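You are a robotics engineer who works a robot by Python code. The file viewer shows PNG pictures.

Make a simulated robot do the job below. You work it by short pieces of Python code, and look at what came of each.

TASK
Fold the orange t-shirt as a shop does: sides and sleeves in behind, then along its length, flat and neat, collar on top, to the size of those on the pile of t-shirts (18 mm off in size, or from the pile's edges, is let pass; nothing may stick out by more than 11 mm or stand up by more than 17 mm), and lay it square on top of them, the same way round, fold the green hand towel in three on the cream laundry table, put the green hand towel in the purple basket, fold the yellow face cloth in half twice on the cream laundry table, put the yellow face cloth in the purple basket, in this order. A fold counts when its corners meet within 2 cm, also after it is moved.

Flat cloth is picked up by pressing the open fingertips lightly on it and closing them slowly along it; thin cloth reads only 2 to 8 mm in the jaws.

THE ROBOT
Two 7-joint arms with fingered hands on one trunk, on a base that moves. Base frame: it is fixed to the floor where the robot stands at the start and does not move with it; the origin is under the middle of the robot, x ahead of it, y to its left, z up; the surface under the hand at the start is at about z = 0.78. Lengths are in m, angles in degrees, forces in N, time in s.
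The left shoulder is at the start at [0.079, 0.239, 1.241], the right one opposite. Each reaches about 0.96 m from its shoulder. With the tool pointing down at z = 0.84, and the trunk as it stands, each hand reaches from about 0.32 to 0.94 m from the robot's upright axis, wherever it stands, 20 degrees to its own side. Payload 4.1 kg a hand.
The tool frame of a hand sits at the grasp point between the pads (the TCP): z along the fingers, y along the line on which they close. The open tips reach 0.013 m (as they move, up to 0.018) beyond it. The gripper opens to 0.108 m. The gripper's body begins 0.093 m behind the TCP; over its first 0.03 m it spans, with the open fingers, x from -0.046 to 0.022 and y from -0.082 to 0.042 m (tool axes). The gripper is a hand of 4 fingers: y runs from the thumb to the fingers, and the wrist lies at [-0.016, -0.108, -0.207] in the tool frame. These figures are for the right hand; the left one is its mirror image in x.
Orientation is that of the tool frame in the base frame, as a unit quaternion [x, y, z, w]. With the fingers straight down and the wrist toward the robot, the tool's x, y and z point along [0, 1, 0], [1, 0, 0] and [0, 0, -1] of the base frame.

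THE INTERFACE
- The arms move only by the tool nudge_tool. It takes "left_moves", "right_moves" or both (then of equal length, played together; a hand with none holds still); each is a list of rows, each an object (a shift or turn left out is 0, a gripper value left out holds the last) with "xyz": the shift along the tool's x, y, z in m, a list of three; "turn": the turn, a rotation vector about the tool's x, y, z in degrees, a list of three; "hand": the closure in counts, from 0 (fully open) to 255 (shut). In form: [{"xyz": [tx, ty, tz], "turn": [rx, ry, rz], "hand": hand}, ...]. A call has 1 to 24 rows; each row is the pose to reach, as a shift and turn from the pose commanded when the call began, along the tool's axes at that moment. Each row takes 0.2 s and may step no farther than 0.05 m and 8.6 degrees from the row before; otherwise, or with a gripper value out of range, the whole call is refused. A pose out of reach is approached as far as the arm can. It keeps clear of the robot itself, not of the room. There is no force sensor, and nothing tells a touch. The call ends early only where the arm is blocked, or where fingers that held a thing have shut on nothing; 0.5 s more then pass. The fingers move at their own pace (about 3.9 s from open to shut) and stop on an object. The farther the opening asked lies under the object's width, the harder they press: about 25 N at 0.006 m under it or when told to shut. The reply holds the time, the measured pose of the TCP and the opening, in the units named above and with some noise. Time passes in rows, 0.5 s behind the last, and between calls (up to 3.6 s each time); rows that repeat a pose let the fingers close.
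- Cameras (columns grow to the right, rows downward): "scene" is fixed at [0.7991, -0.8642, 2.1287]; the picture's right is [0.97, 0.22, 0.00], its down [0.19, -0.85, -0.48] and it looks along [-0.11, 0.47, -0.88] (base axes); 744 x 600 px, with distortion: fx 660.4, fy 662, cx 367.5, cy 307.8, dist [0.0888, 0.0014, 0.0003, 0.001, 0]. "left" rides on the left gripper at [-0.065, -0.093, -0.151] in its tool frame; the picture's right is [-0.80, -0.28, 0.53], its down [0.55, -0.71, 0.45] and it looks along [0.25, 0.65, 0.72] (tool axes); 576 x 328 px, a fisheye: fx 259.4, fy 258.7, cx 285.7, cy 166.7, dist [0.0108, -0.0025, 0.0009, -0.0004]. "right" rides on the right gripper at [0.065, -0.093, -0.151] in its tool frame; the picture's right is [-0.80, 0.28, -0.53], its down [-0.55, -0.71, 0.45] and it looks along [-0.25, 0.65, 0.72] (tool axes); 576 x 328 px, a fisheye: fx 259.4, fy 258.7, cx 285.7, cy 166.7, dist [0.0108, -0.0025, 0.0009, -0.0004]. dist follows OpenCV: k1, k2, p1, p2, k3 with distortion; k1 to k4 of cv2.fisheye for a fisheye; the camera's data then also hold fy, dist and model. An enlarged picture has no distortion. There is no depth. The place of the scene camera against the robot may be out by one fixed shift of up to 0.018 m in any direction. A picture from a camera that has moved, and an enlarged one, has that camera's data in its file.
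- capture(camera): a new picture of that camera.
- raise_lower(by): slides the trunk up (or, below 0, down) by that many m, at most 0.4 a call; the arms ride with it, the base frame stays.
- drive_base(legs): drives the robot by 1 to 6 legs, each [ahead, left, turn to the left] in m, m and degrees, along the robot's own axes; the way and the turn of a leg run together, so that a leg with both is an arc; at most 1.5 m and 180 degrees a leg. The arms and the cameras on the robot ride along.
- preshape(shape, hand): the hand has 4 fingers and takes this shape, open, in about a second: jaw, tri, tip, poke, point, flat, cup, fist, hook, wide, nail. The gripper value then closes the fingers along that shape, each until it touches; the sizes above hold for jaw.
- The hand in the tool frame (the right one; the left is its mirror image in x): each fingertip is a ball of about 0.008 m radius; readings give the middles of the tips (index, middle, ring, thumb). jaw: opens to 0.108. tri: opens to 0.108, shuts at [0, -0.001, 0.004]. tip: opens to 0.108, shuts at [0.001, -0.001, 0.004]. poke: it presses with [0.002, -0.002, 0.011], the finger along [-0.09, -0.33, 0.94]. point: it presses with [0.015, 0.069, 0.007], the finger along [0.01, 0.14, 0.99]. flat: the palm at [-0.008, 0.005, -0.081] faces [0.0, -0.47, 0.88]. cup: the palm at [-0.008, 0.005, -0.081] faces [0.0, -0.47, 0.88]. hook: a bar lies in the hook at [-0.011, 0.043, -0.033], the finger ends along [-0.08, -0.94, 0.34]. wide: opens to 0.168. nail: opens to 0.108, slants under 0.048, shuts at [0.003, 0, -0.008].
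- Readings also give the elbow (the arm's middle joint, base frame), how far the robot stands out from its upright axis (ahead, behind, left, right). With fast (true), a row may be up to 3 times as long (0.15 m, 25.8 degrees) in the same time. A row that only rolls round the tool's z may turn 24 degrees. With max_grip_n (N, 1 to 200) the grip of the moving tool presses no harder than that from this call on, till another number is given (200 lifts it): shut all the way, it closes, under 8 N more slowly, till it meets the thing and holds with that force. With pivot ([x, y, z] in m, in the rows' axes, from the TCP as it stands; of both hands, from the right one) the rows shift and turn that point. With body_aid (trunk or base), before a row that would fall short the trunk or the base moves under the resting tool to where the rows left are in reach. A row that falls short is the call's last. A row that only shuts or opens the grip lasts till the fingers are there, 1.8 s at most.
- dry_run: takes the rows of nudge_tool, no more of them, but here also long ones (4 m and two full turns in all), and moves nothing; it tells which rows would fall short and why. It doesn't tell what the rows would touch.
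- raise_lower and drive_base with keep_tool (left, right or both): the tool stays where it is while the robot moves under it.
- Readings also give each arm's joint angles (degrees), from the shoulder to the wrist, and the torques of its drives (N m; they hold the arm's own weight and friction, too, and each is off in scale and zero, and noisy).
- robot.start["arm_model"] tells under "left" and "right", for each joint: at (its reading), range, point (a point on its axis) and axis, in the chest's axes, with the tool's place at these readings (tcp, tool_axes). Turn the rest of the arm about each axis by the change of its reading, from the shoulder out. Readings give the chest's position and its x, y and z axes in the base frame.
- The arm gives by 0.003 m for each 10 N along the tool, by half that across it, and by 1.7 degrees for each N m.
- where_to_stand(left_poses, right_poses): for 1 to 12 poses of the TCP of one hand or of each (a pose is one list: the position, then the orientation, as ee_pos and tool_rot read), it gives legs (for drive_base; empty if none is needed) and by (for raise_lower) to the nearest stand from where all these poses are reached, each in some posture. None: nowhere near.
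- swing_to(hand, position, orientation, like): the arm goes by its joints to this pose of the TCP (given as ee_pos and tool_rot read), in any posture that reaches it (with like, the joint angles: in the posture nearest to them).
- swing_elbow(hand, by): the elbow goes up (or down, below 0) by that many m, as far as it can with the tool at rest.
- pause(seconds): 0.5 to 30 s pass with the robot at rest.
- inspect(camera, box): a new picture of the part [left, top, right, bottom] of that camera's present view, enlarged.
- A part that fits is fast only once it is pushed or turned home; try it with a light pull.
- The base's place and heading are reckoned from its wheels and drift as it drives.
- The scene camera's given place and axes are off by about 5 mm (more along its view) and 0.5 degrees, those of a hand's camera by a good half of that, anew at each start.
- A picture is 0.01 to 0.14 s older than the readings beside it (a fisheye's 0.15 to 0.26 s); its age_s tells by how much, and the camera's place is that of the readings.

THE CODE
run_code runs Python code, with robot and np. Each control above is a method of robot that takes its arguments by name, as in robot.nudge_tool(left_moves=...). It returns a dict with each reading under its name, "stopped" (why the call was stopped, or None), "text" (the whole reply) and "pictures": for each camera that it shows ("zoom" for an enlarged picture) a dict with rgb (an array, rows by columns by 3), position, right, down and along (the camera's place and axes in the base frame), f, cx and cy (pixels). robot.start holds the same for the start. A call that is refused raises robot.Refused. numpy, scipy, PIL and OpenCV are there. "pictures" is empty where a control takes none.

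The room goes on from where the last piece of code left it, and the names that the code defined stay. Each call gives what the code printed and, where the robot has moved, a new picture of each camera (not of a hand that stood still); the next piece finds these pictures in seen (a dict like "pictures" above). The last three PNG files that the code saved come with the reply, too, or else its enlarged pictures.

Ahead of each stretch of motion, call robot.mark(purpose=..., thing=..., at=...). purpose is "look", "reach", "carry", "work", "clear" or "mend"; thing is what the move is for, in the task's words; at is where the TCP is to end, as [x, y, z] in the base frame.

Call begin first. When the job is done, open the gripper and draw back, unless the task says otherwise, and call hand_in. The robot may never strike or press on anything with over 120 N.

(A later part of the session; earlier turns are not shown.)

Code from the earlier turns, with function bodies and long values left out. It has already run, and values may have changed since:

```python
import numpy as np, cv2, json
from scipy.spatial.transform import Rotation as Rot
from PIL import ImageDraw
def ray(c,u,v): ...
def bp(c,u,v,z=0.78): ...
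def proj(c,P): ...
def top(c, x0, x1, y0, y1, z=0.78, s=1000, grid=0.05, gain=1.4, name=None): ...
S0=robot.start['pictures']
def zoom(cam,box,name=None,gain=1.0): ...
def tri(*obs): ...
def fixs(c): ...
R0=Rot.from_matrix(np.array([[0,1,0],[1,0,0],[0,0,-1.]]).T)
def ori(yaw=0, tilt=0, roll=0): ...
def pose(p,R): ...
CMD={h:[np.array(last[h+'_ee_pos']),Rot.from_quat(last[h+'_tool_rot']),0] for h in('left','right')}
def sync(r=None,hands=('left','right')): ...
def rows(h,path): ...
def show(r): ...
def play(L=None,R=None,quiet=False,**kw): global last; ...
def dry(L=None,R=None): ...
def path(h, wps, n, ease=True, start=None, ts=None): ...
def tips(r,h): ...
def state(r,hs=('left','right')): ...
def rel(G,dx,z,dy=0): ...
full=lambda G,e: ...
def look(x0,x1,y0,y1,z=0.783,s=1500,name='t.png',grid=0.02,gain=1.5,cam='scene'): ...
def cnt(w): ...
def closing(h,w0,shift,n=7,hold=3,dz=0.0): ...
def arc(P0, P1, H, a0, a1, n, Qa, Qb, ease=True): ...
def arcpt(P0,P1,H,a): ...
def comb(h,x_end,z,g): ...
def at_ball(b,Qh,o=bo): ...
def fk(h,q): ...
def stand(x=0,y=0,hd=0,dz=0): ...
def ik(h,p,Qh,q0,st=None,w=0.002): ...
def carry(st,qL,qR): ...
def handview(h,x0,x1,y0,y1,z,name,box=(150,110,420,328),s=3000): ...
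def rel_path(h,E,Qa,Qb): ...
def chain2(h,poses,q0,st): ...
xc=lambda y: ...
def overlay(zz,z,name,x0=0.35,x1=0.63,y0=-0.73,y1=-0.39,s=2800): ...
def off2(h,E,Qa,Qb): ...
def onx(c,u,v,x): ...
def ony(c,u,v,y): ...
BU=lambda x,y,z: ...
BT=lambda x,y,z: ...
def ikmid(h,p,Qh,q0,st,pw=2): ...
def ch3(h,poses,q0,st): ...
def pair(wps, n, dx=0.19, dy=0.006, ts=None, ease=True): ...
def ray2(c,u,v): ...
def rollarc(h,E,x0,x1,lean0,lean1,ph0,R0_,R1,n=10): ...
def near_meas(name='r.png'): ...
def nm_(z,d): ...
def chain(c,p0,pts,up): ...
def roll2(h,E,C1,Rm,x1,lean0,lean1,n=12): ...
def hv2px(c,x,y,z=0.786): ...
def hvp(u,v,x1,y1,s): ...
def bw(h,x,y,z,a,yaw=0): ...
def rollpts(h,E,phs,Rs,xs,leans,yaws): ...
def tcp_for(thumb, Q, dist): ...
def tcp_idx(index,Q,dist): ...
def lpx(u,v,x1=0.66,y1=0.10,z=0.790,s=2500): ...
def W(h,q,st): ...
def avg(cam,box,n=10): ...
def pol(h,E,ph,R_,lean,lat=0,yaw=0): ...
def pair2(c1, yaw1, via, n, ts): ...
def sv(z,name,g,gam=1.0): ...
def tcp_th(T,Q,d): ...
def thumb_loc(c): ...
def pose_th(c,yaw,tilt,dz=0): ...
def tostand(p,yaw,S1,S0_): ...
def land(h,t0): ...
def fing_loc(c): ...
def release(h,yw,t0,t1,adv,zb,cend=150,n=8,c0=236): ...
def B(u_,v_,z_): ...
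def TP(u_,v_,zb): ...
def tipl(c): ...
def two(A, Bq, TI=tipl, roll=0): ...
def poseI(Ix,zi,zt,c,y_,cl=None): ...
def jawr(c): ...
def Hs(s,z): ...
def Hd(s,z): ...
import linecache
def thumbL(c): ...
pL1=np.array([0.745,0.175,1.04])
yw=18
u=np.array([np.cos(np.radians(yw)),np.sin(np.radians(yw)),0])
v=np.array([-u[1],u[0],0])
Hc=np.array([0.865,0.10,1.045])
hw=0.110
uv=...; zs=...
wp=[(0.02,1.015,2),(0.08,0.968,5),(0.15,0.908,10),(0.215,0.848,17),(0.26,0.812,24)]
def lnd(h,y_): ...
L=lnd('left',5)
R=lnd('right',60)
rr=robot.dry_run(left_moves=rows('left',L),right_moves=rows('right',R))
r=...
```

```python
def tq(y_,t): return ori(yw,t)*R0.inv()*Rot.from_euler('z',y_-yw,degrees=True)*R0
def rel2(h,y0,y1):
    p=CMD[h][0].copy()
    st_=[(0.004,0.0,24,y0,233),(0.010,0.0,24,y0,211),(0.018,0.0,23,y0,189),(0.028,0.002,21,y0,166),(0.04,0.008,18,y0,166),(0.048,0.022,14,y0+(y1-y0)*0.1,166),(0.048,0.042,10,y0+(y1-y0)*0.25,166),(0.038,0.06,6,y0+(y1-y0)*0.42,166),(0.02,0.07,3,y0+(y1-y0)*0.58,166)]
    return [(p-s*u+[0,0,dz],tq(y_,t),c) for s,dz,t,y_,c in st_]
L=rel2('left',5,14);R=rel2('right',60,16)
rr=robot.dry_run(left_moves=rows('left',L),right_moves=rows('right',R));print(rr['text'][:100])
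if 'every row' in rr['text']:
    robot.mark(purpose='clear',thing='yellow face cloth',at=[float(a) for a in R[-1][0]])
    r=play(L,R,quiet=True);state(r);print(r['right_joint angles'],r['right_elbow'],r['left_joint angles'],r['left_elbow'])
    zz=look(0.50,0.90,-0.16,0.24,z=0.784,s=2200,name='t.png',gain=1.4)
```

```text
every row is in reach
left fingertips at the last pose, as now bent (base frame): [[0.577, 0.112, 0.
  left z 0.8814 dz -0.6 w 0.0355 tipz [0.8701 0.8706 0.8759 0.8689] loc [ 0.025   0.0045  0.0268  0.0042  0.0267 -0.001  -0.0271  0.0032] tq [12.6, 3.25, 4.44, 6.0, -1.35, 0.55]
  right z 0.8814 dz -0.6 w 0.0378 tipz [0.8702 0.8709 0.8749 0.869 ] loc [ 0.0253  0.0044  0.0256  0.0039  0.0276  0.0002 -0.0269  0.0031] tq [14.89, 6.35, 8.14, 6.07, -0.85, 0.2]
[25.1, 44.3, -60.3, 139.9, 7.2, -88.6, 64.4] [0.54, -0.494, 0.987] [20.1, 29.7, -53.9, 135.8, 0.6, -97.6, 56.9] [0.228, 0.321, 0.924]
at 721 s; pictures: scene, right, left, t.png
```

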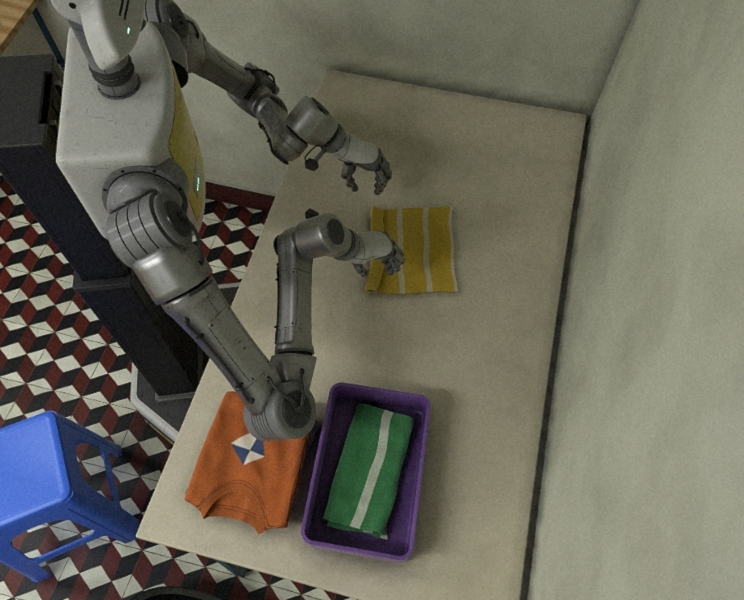

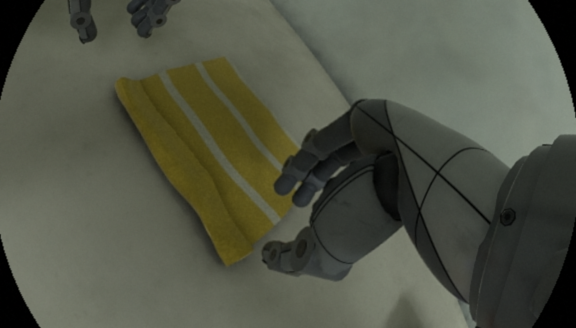

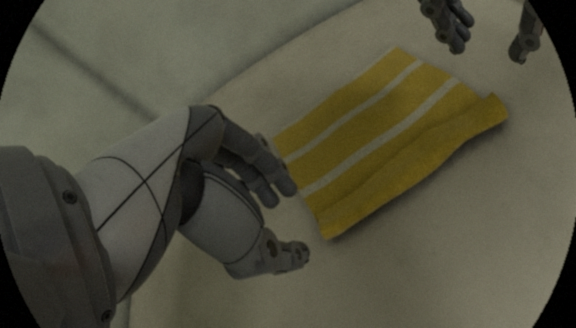

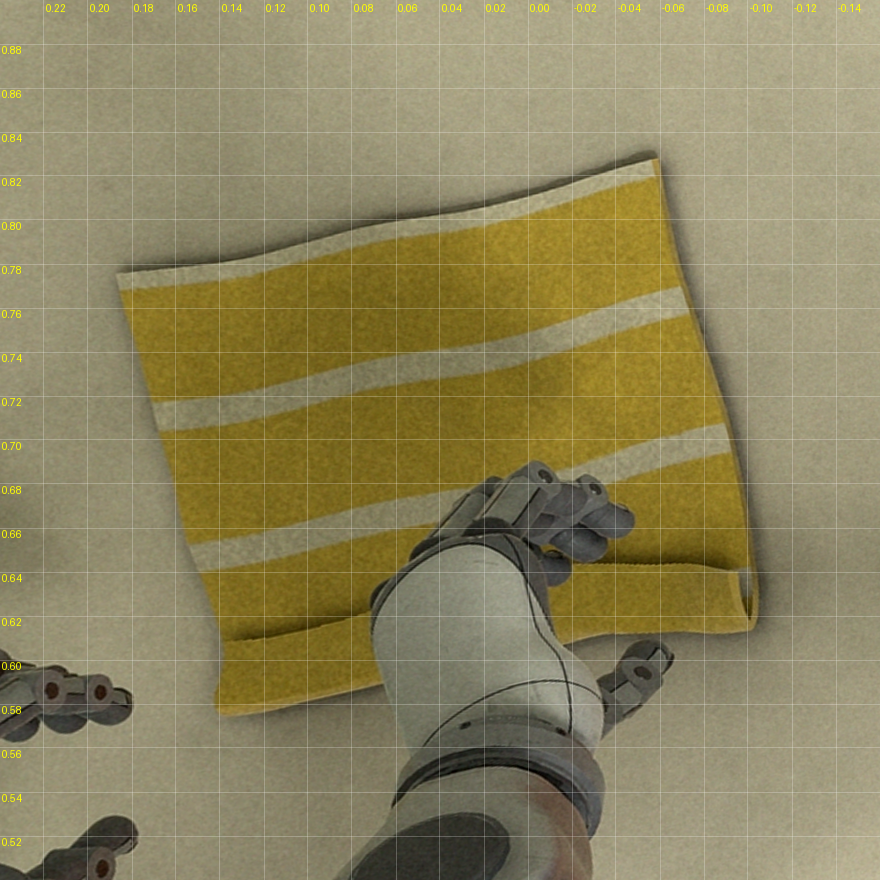

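```python
c0=fixs(S0['scene'])
I=top(c0,0.60,0.92,0.18,0.50,z=0.784,s=2600,grid=0.02,gain=1.8,name='a.png');d=ImageDraw.Draw(I)
for t in([0.7673,0.430],[0.7575,0.2455]):
    a,b=(0.50-t[1])*2600,(0.92-t[0])*2600;d.ellipse([a-4,b-4,a+4,b+4],outline=(0,255,255))
I.save('a.png')
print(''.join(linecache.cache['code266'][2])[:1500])
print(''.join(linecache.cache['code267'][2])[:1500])
```

```text
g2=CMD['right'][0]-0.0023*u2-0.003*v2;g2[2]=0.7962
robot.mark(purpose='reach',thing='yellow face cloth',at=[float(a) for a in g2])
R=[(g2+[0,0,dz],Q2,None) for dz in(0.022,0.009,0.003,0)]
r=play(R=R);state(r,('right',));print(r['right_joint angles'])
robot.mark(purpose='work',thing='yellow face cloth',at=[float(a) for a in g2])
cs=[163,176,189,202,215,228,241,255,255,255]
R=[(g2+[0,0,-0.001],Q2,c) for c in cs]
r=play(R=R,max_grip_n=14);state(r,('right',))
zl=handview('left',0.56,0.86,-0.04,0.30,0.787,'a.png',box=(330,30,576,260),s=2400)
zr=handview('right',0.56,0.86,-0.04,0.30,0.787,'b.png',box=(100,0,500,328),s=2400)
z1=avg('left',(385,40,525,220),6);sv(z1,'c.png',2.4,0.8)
at 721 s; pictures: a.png
```

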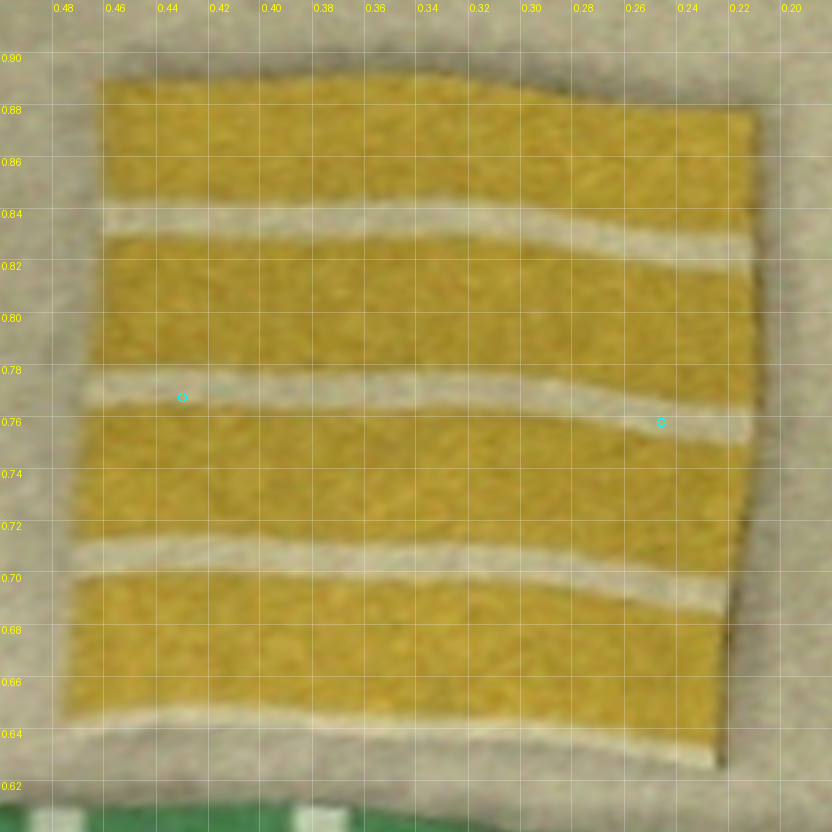

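```python
yw=14.5;u=np.array([np.cos(np.radians(yw)),np.sin(np.radians(yw)),0]);v=np.array([-u[1],u[0],0])
gL=np.array([0.6595,0.1235,0.7932]);gR=np.array([0.7015,-0.0565,0.7930])
QL=ori(yw,1.8);QR=ori(yw,1.6)
L=path('left',[(gL+[-0.03,-0.003,0.07],ori(yw,2),None),(gL+[0,0,0.042],QL,None)],7)
R=path('right',[(gR+[-0.025,-0.012,0.07],ori(22,2),None),(gR+[0,0,0.042],QR,None)],7)
robot.mark(purpose='reach',thing='yellow face cloth',at=[float(a) for a in gR])
r=play(L,R,quiet=True);state(r);print(r['right_joint angles'],r['left_joint angles'])
zl=handview('left',0.54,0.86,-0.12,0.22,0.784,'a.png',box=(200,0,576,328),s=2600)
zr=handview('right',0.54,0.86,-0.12,0.22,0.784,'b.png',box=(0,0,400,328),s=2600)
```

```text
left z 0.8352 dz -0.0 w 0.0355 tipz [0.8235 0.8238 0.829  0.8232] loc [ 0.025   0.0045  0.0268  0.0042  0.0267 -0.001  -0.0271  0.0032] tq [15.8, 2.72, 5.2, 6.28, -1.33, 0.56]
  right z 0.8341 dz -0.9 w 0.0378 tipz [0.8225 0.823  0.8268 0.8222] loc [ 0.0253  0.0044  0.0256  0.0039  0.0276  0.0002 -0.0269  0.0031] tq [19.09, 3.96, 9.12, 5.62, -0.81, 0.1]
[28.0, 33.3, -58.4, 121.0, 3.5, -92.8, 75.2] [26.3, 24.1, -52.0, 115.5, 3.0, -88.2, 58.6]
at 723 s; pictures: scene, right, left, a.png, b.png
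```

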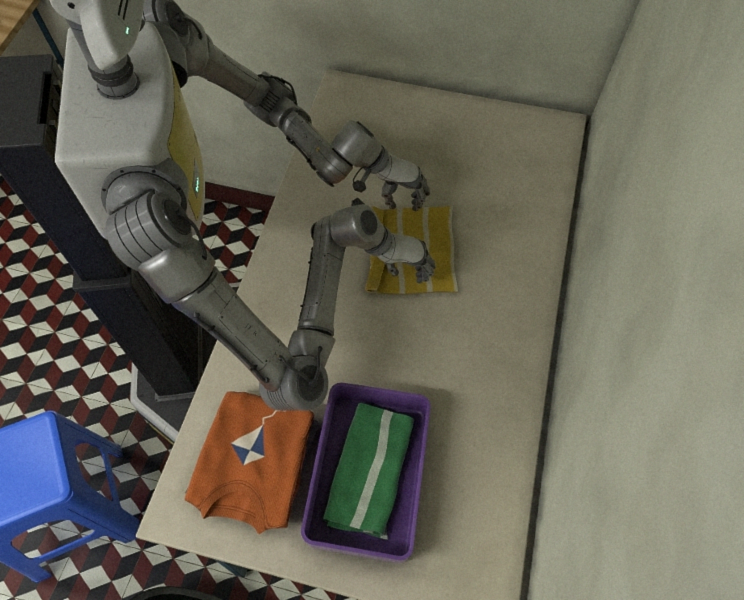

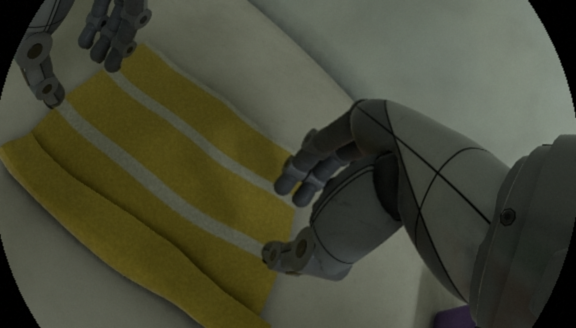

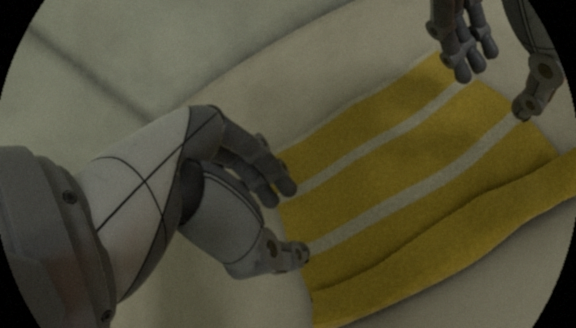

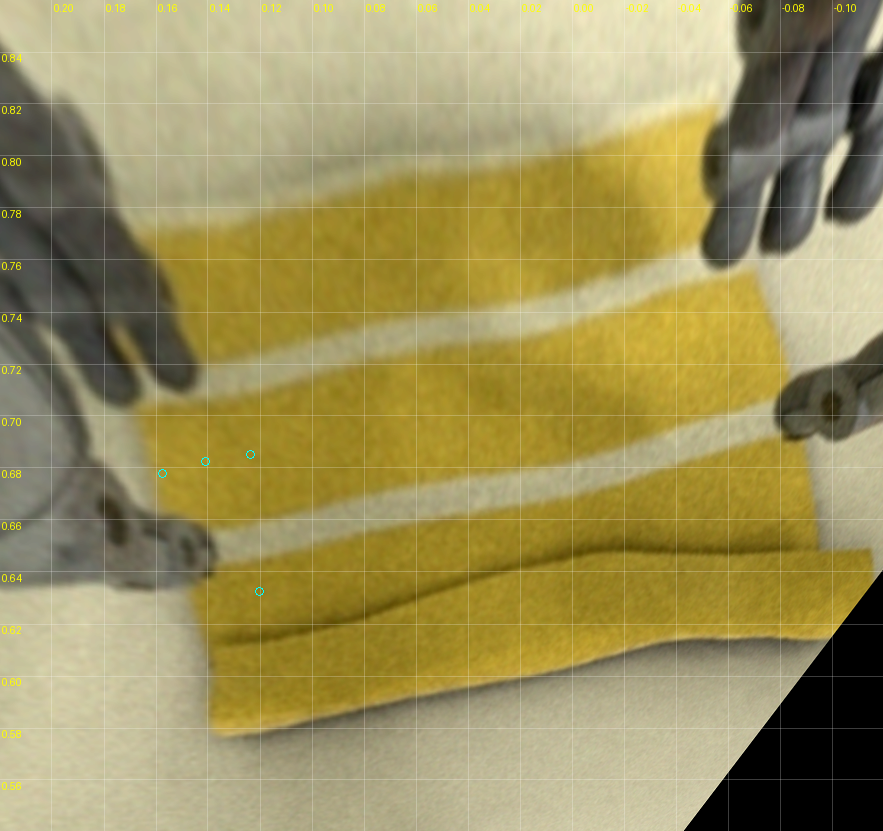

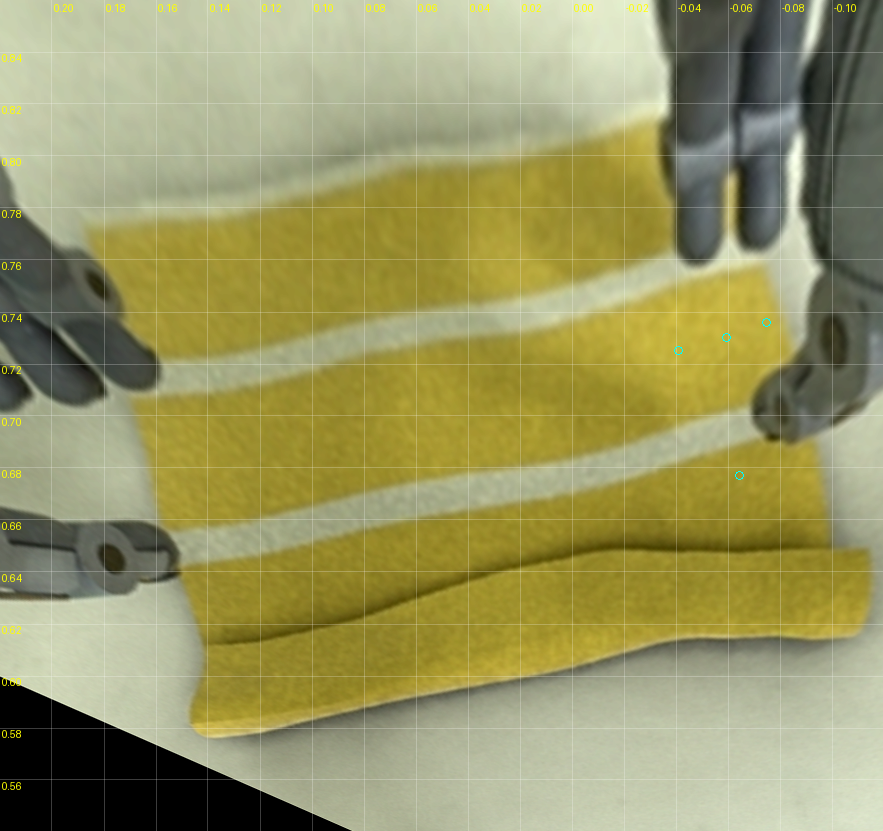

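```python
gL=np.array([0.6595,0.1235,0.7935])+0.002*u;gR=np.array([0.7015,-0.0565,0.7933])+0.0012*u
L=[(gL+[0,0,dz],QL,None) for dz in(0.025,0.010,0.003,0)]
R=[(gR+[0,0,dz],QR,None) for dz in(0.025,0.010,0.003,0)]
r=play(L,R,quiet=True);state(r)
robot.mark(purpose='work',thing='yellow face cloth',at=[float(a) for a in gR])
cs=[180,194,208,222,236,250,255,255,255]
L=[(gL+[0,0,-0.0006],QL,c) for c in cs];R=[(gR+[0,0,-0.0005],QR,c) for c in cs]
r=play(L,R,quiet=True,max_grip_n=14);state(r)
c0_=(CMD['left'][0]+CMD['right'][0])/2;d=CMD['left'][0]-CMD['right'][0];yw0=np.degrees(np.arctan2(d[1],d[0]));print(c0_,yw0)
H=np.array([0.79,0.125,0.928])
L,R=pair2(H,yw0,[(c0_+[0,0,0.05],yw0),(c0_+[0.008,0.006,0.115],yw0),(np.array([0.725,0.07,0.93]),yw0)],14,[0.22,0.48,0.70,1.0])
ok=r['left_grip_width']>0.002 and r['right_grip_width']>0.002
if ok:
    robot.mark(purpose='work',thing='yellow face cloth',at=[float(a) for a in R[-1][0]])
    r=play(L,R,quiet=True);state(r);print(r['right_joint angles'],r['left_joint angles'])
    zs=fixs(avg('scene',(380,130,540,300),3));sv(zs,'a.png',2.0,0.8)
```

```text
left z 0.7959 dz 2.4 w 0.0362 tipz [0.7842 0.7845 0.7897 0.7837] loc [ 0.025   0.0045  0.0268  0.0042  0.0267 -0.001  -0.0254  0.0034] tq [14.07, 2.13, 3.82, 4.34, -0.55, 0.34]
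  right z 0.7954 dz 2.1 w 0.0387 tipz [0.7838 0.7843 0.788  0.7835] loc [ 0.0253  0.0044  0.0256  0.0039  0.0276  0.0002 -0.0269  0.0031] tq [14.87, 4.02, 6.19, 4.04, -0.04, 0.01]
  left z 0.7944 dz 1.5 w 0.0131 tipz [0.7836 0.7832 0.7869 0.7863] loc [ 0.0119  0.0032  0.0128  0.0036  0.0098 -0.0002 -0.0058 -0.0001] tq [14.34, 2.56, 4.16, 4.96, -0.79, 0.25]
  right z 0.7943 dz 1.5 w 0.0096 tipz [0.7825 0.7836 0.7863 0.7843] loc [ 0.0122  0.0042  0.0109  0.0031  0.0078  0.0003 -0.0048  0.0018] tq [15.06, 4.21, 6.35, 4.78, -0.09, -0.03]
[0.682  0.0339 0.7929] 102.8861332746506
  left z 0.928 dz -0.0 w 0.0086 tipz [0.9158 0.9166 0.9201 0.9191] loc [ 0.0123  0.0046  0.0119  0.0038  0.0072  0.0001 -0.0065  0.0007] tq [21.82, 5.97, 6.28, 4.98, -1.35, 0.76]
  right z 0.9277 dz -0.3 w 0.0038 tipz [0.9146 0.9152 0.9192 0.9181] loc [ 0.0106  0.0054  0.0091  0.0048  0.0039  0.0006 -0.0061  0.0014] tq [26.3, 4.71, 10.27, 4.81, -0.89, 0.36]
[47.0, 25.3, -50.9, 103.8, 17.2, -94.1, 68.8] [41.2, 26.5, -39.1, 102.9, 20.0, -86.5, 48.0]
at 731 s; pictures: scene, right, left, a.png
```

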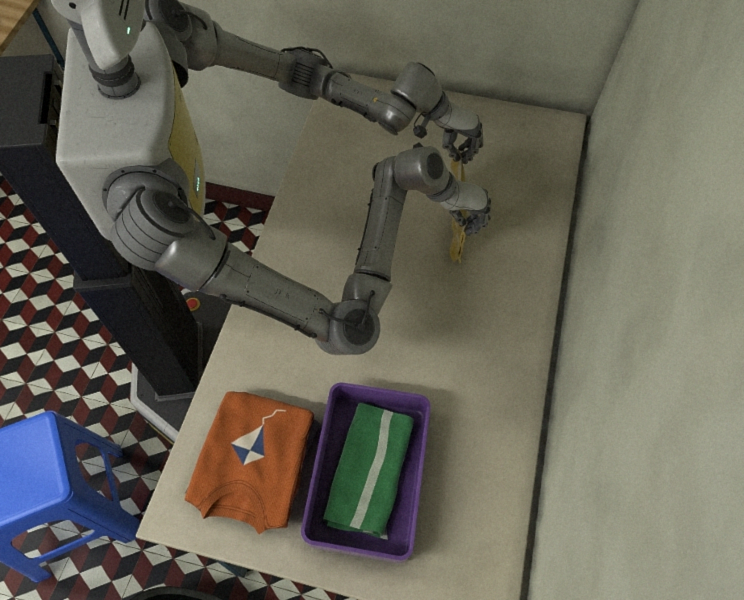

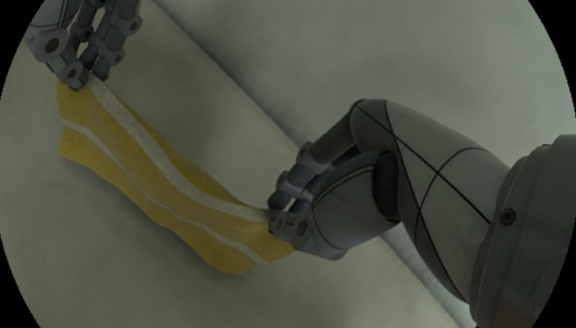

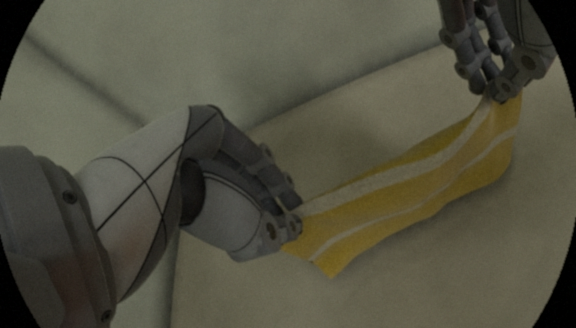

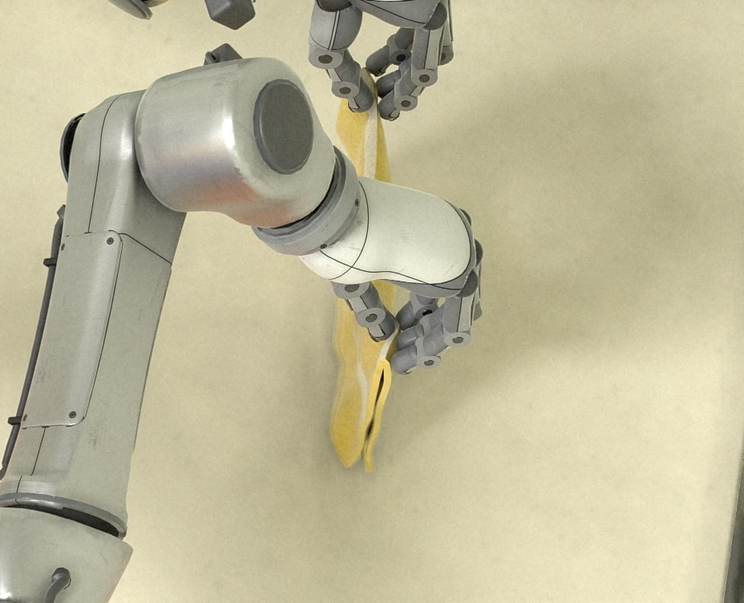

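```python
zl=avg('left',(265,190,385,300),3);sv(zl,'a.png',2.4,0.8)
zr=avg('right',(190,190,310,300),3);sv(zr,'b.png',2.4,0.8)
zs2=fixs(avg('scene',(440,225,476,270),3));sv(zs2,'c.png',1.8)
cl=seen['left'];cr=seen['right']
print(tri((cl,331,278),(cr,61,154)),tri((cl,510,168),(cr,243,272)),tri((cr,243,272),(zs,347,467)))
```

```text
(array([0.746 , 0.2443, 0.7972]), array([0.0005, 0.0005])) (array([ 0.8217, -0.007 ,  0.7547]), array([0.0061, 0.0061])) (array([0.8041, 0.0057, 0.8101]), array([0.002, 0.002]))
at 733 s; pictures: a.png, b.png, c.png
```

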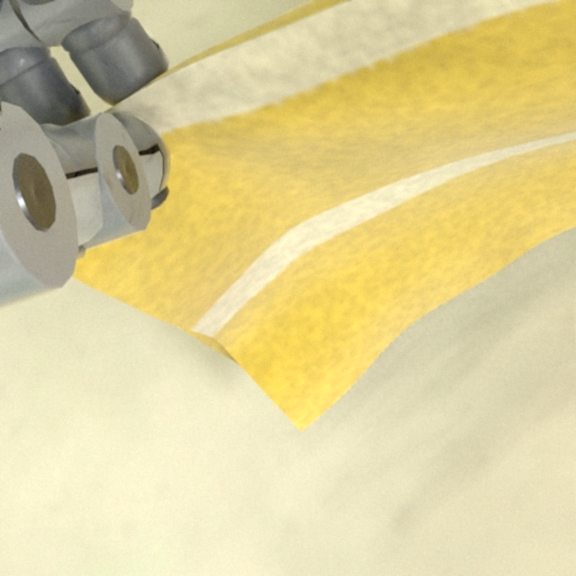

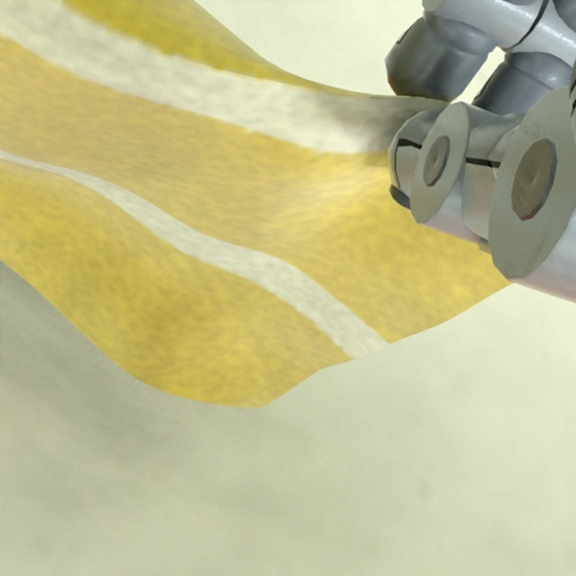

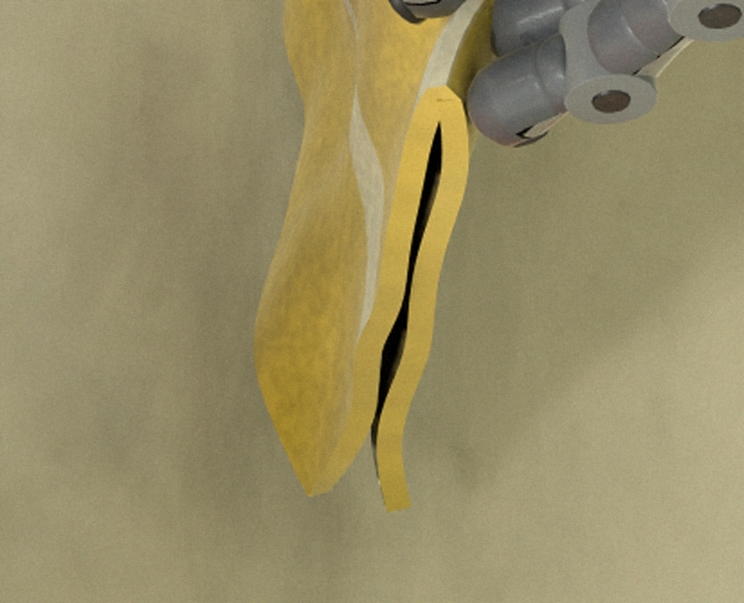

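```python
ywp=yw0-90;up=np.array([np.cos(np.radians(ywp)),np.sin(np.radians(ywp)),0]);vp=np.array([-up[1],up[0],0])
def land(h,sg):
    p=CMD[h][0].copy()+sg*0.001*vp
    wp=[(0.012,0.908,2),(0.042,0.894,3),(0.078,0.870,5),(0.114,0.840,7),(0.145,0.814,9),(0.166,0.803,10)]
    return path(h,[(np.r_[(p-s*u)[:2],zz_],ori(yw,t),None) for s,zz_,t in wp],14)
L=land('left',1);R=land('right',-1)
robot.mark(purpose='work',thing='yellow face cloth',at=[float(a) for a in R[-1][0]])
r=play(L,R,quiet=True);state(r)
z=look(0.56,0.86,-0.08,0.26,z=0.787,s=2500,name='a.png',gain=1.6)
zl=handview('left',0.56,0.86,-0.08,0.26,0.787,'b.png',box=(200,0,576,328),s=2500)
zr=handview('right',0.56,0.86,-0.08,0.26,0.787,'c.png',box=(0,0,400,328),s=2500)
```

```text
left z 0.8021 dz -0.9 w 0.0074 tipz [0.7919 0.7924 0.7951 0.7916] loc [ 0.0123  0.0044  0.0119  0.0038  0.0072  0.0001 -0.0051  0.0017] tq [12.57, 4.32, 4.68, 6.96, -1.28, 0.55]
  right z 0.8021 dz -0.9 w 0.0038 tipz [0.7905 0.7909 0.7943 0.7928] loc [ 0.0106  0.0054  0.0091  0.0048  0.0039  0.0006 -0.005   0.0005] tq [16.74, 0.63, 7.87, 6.75, -0.77, -0.1]
at 736 s; pictures: scene, right, left, a.png, b.png, c.png
```

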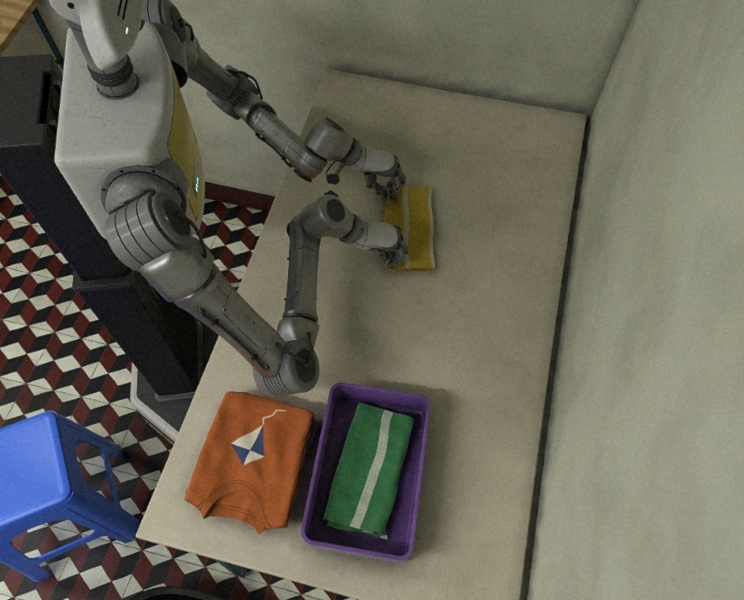

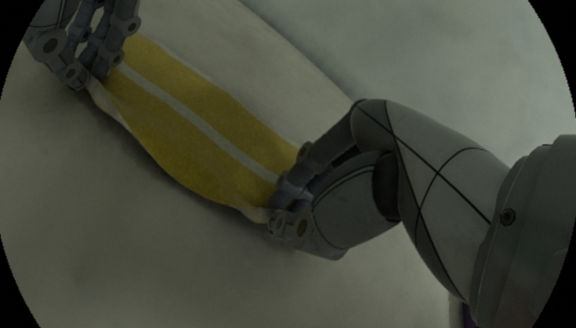

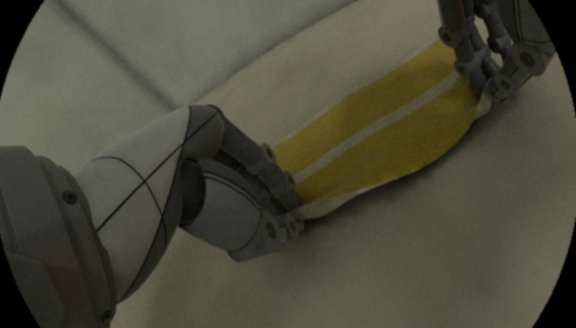

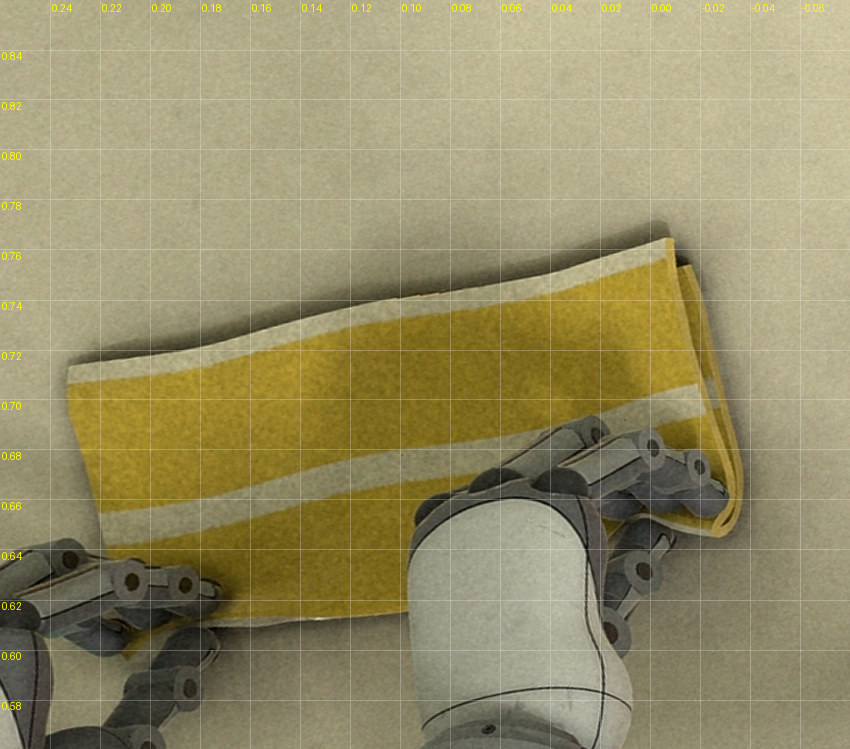

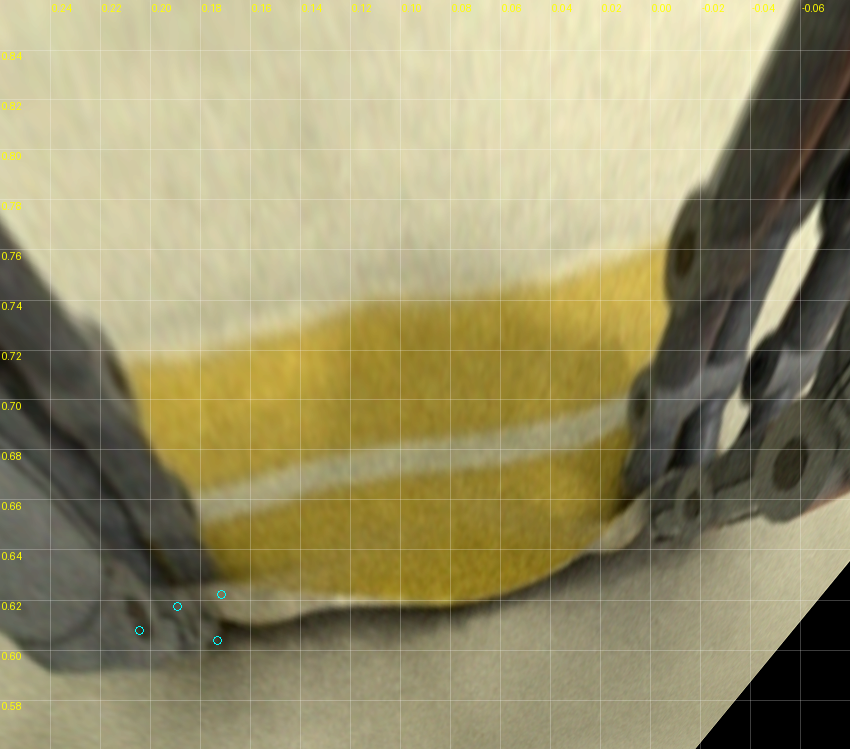

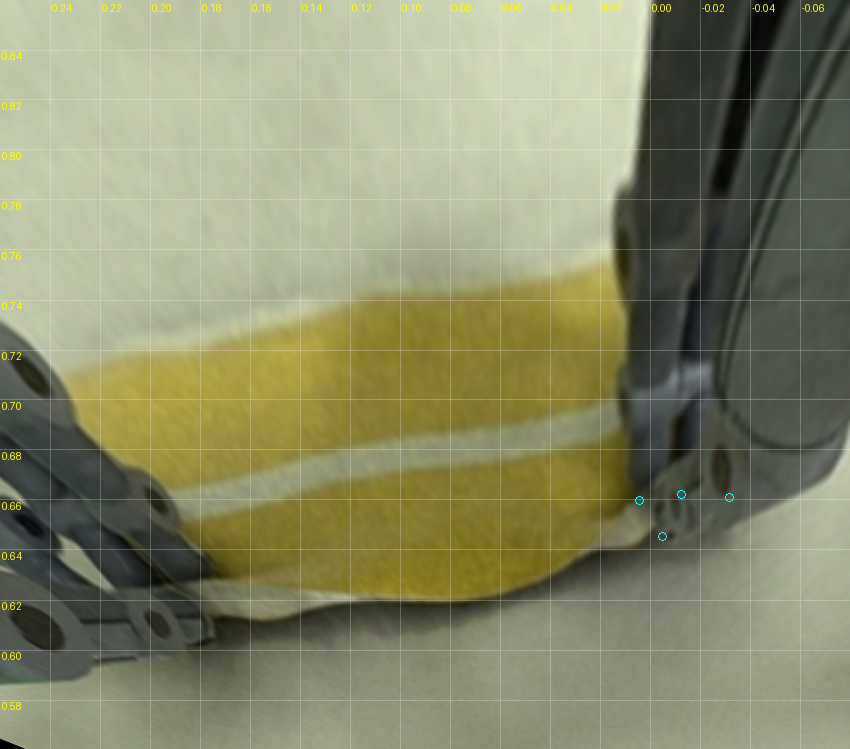

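```python
c0_=(CMD['left'][0]+CMD['right'][0])/2
Hc=np.array([0.655,0.065,0.93])
def both(wps,n,ts=None,starts=None):
    out=[]
    for h,sg in(('left',1),('right',-1)):
        off=CMD[h][0]-c0_+sg*0.0007*vp;off[2]=0
        out.append(path(h,[(np.array(c)+off,ori(yw,t),None) for c,t in wps],n,ts=ts,start=None if starts is None else starts[h]))
    return out
L,R=both([(np.array([0.65,0.082,0.86]),0),(Hc,-16)],8,ts=[0.45,1])
def Hu(s,z_):
    p=Hc+s*u;p[2]=z_;return p
wp2=[(Hu(0.012,0.908),-24),(Hu(0.042,0.894),-30),(Hu(0.078,0.870),-32),(Hu(0.114,0.840),-32),(Hu(0.145,0.816),-30),(Hu(0.164,0.806),-28)]
L2,R2=both(wp2,14,starts={'left':(L[-1][0],L[-1][1],255),'right':(R[-1][0],R[-1][1],255)})
rr=robot.dry_run(left_moves=rows('left',L+L2),right_moves=rows('right',R+R2));print(rr['text'])
```

```text
every row is in reach
left fingertips at the last pose, as now bent (base frame): [[0.803, 0.193, 0.797], [0.799, 0.211, 0.797], [0.792, 0.227, 0.802], [0.789, 0.196, 0.807]]
right fingertips at the last pose, as now bent (base frame): [[0.84, 0.025, 0.796], [0.843, 0.008, 0.798], [0.845, -0.01, 0.803], [0.83, 0.016, 0.807]]
at 736 s; pictures: scene
```

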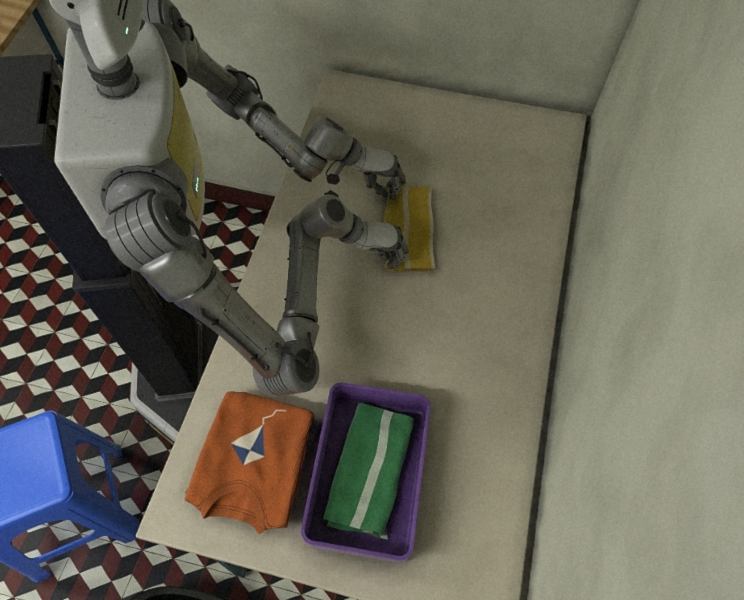

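```python
robot.mark(purpose='mend',thing='yellow face cloth',at=[float(a) for a in R[-1][0]])
r=play(L,R,quiet=True);state(r);print(r['right_joint angles'],r['left_joint angles'])
uv=proj(fixs(S0['scene']),[CMD['right'][0]+[0.008,-0.03,-0.07]])[0]
zs2=fixs(zoom('scene',(uv[0]-30,uv[1]-32,uv[0]+30,uv[1]+28)));sv(zs2,'c.png',1.8)
```

```text
left z 0.9296 dz -0.4 w 0.0045 tipz [0.9136 0.9147 0.9201 0.9211] loc [ 0.0106  0.0053  0.011   0.004   0.0055  0.     -0.0061  0.0023] tq [19.06, 4.52, 6.22, 4.27, -1.12, 0.49]
  right z 0.9301 dz 0.1 w 0.0032 tipz [0.9144 0.915  0.9205 0.9223] loc [ 0.0103  0.005   0.0091  0.0048  0.0039  0.0006 -0.006   0.0015] tq [22.95, 3.35, 9.45, 4.28, -0.62, -0.06]
[41.1, 27.6, -47.2, 124.7, 34.3, -115.0, 76.6] [37.3, 27.1, -39.2, 122.1, 33.4, -111.7, 57.2]
at 738 s; pictures: scene, right, left, c.png
```

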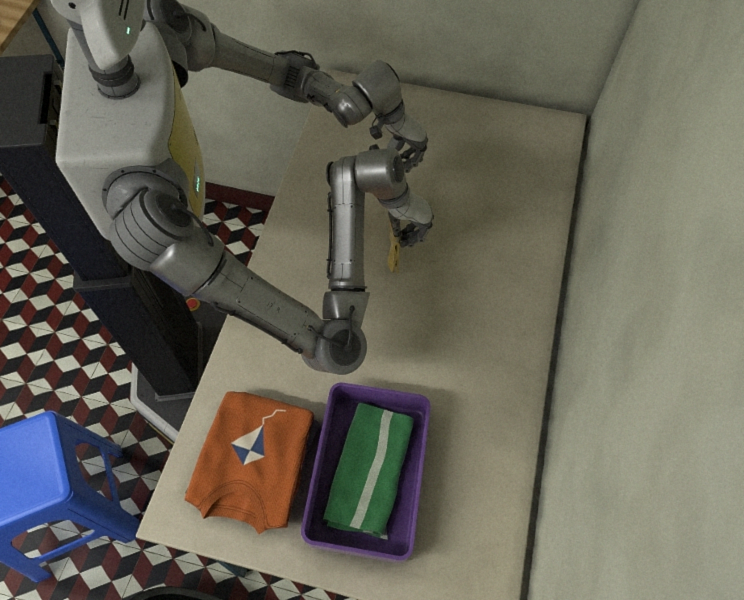

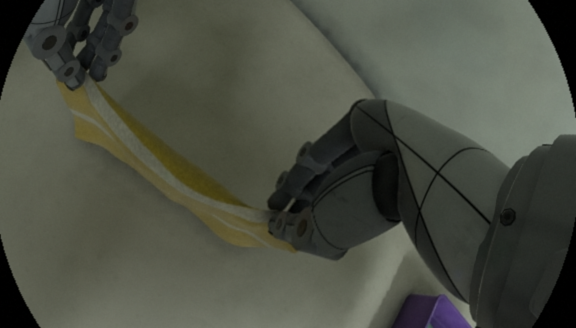

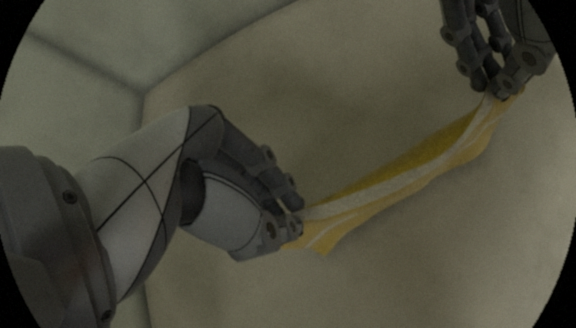

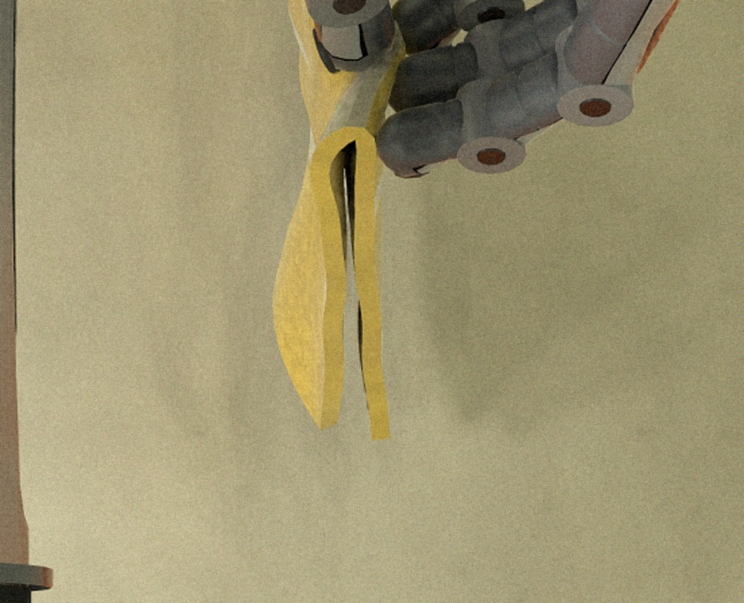

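```python
robot.mark(purpose='work',thing='yellow face cloth',at=[float(a) for a in R2[-1][0]])
r=play(L2,R2,quiet=True);state(r);print(r['right_joint angles'],r['left_joint angles'])
z=look(0.62,0.90,-0.08,0.26,z=0.787,s=2500,name='a.png',gain=1.6)
zl=handview('left',0.62,0.90,-0.08,0.26,0.787,'b.png',box=(250,100,576,328),s=2500)
zr=handview('right',0.62,0.90,-0.08,0.26,0.787,'c.png',box=(0,100,326,328),s=2500)
```

```text
left z 0.8055 dz -0.5 w 0.0042 tipz [0.7893 0.7887 0.7948 0.7981] loc [ 0.0101  0.004   0.011   0.004   0.0051  0.0002 -0.0059  0.0025] tq [26.28, 6.68, 5.64, 4.29, -1.05, 0.41]
  right z 0.805 dz -1.0 w 0.0029 tipz [0.7877 0.7897 0.7948 0.7985] loc [ 0.0103  0.005   0.0085  0.0038  0.0039  0.0006 -0.006   0.0015] tq [30.45, 6.47, 10.04, 3.98, -0.63, 0.13]
[55.5, 23.9, -57.4, 72.5, 50.9, -83.3, 57.9] [55.8, 18.3, -50.2, 63.0, 47.7, -82.7, 40.0]
at 742 s; pictures: scene, right, left, a.png, b.png, c.png
```

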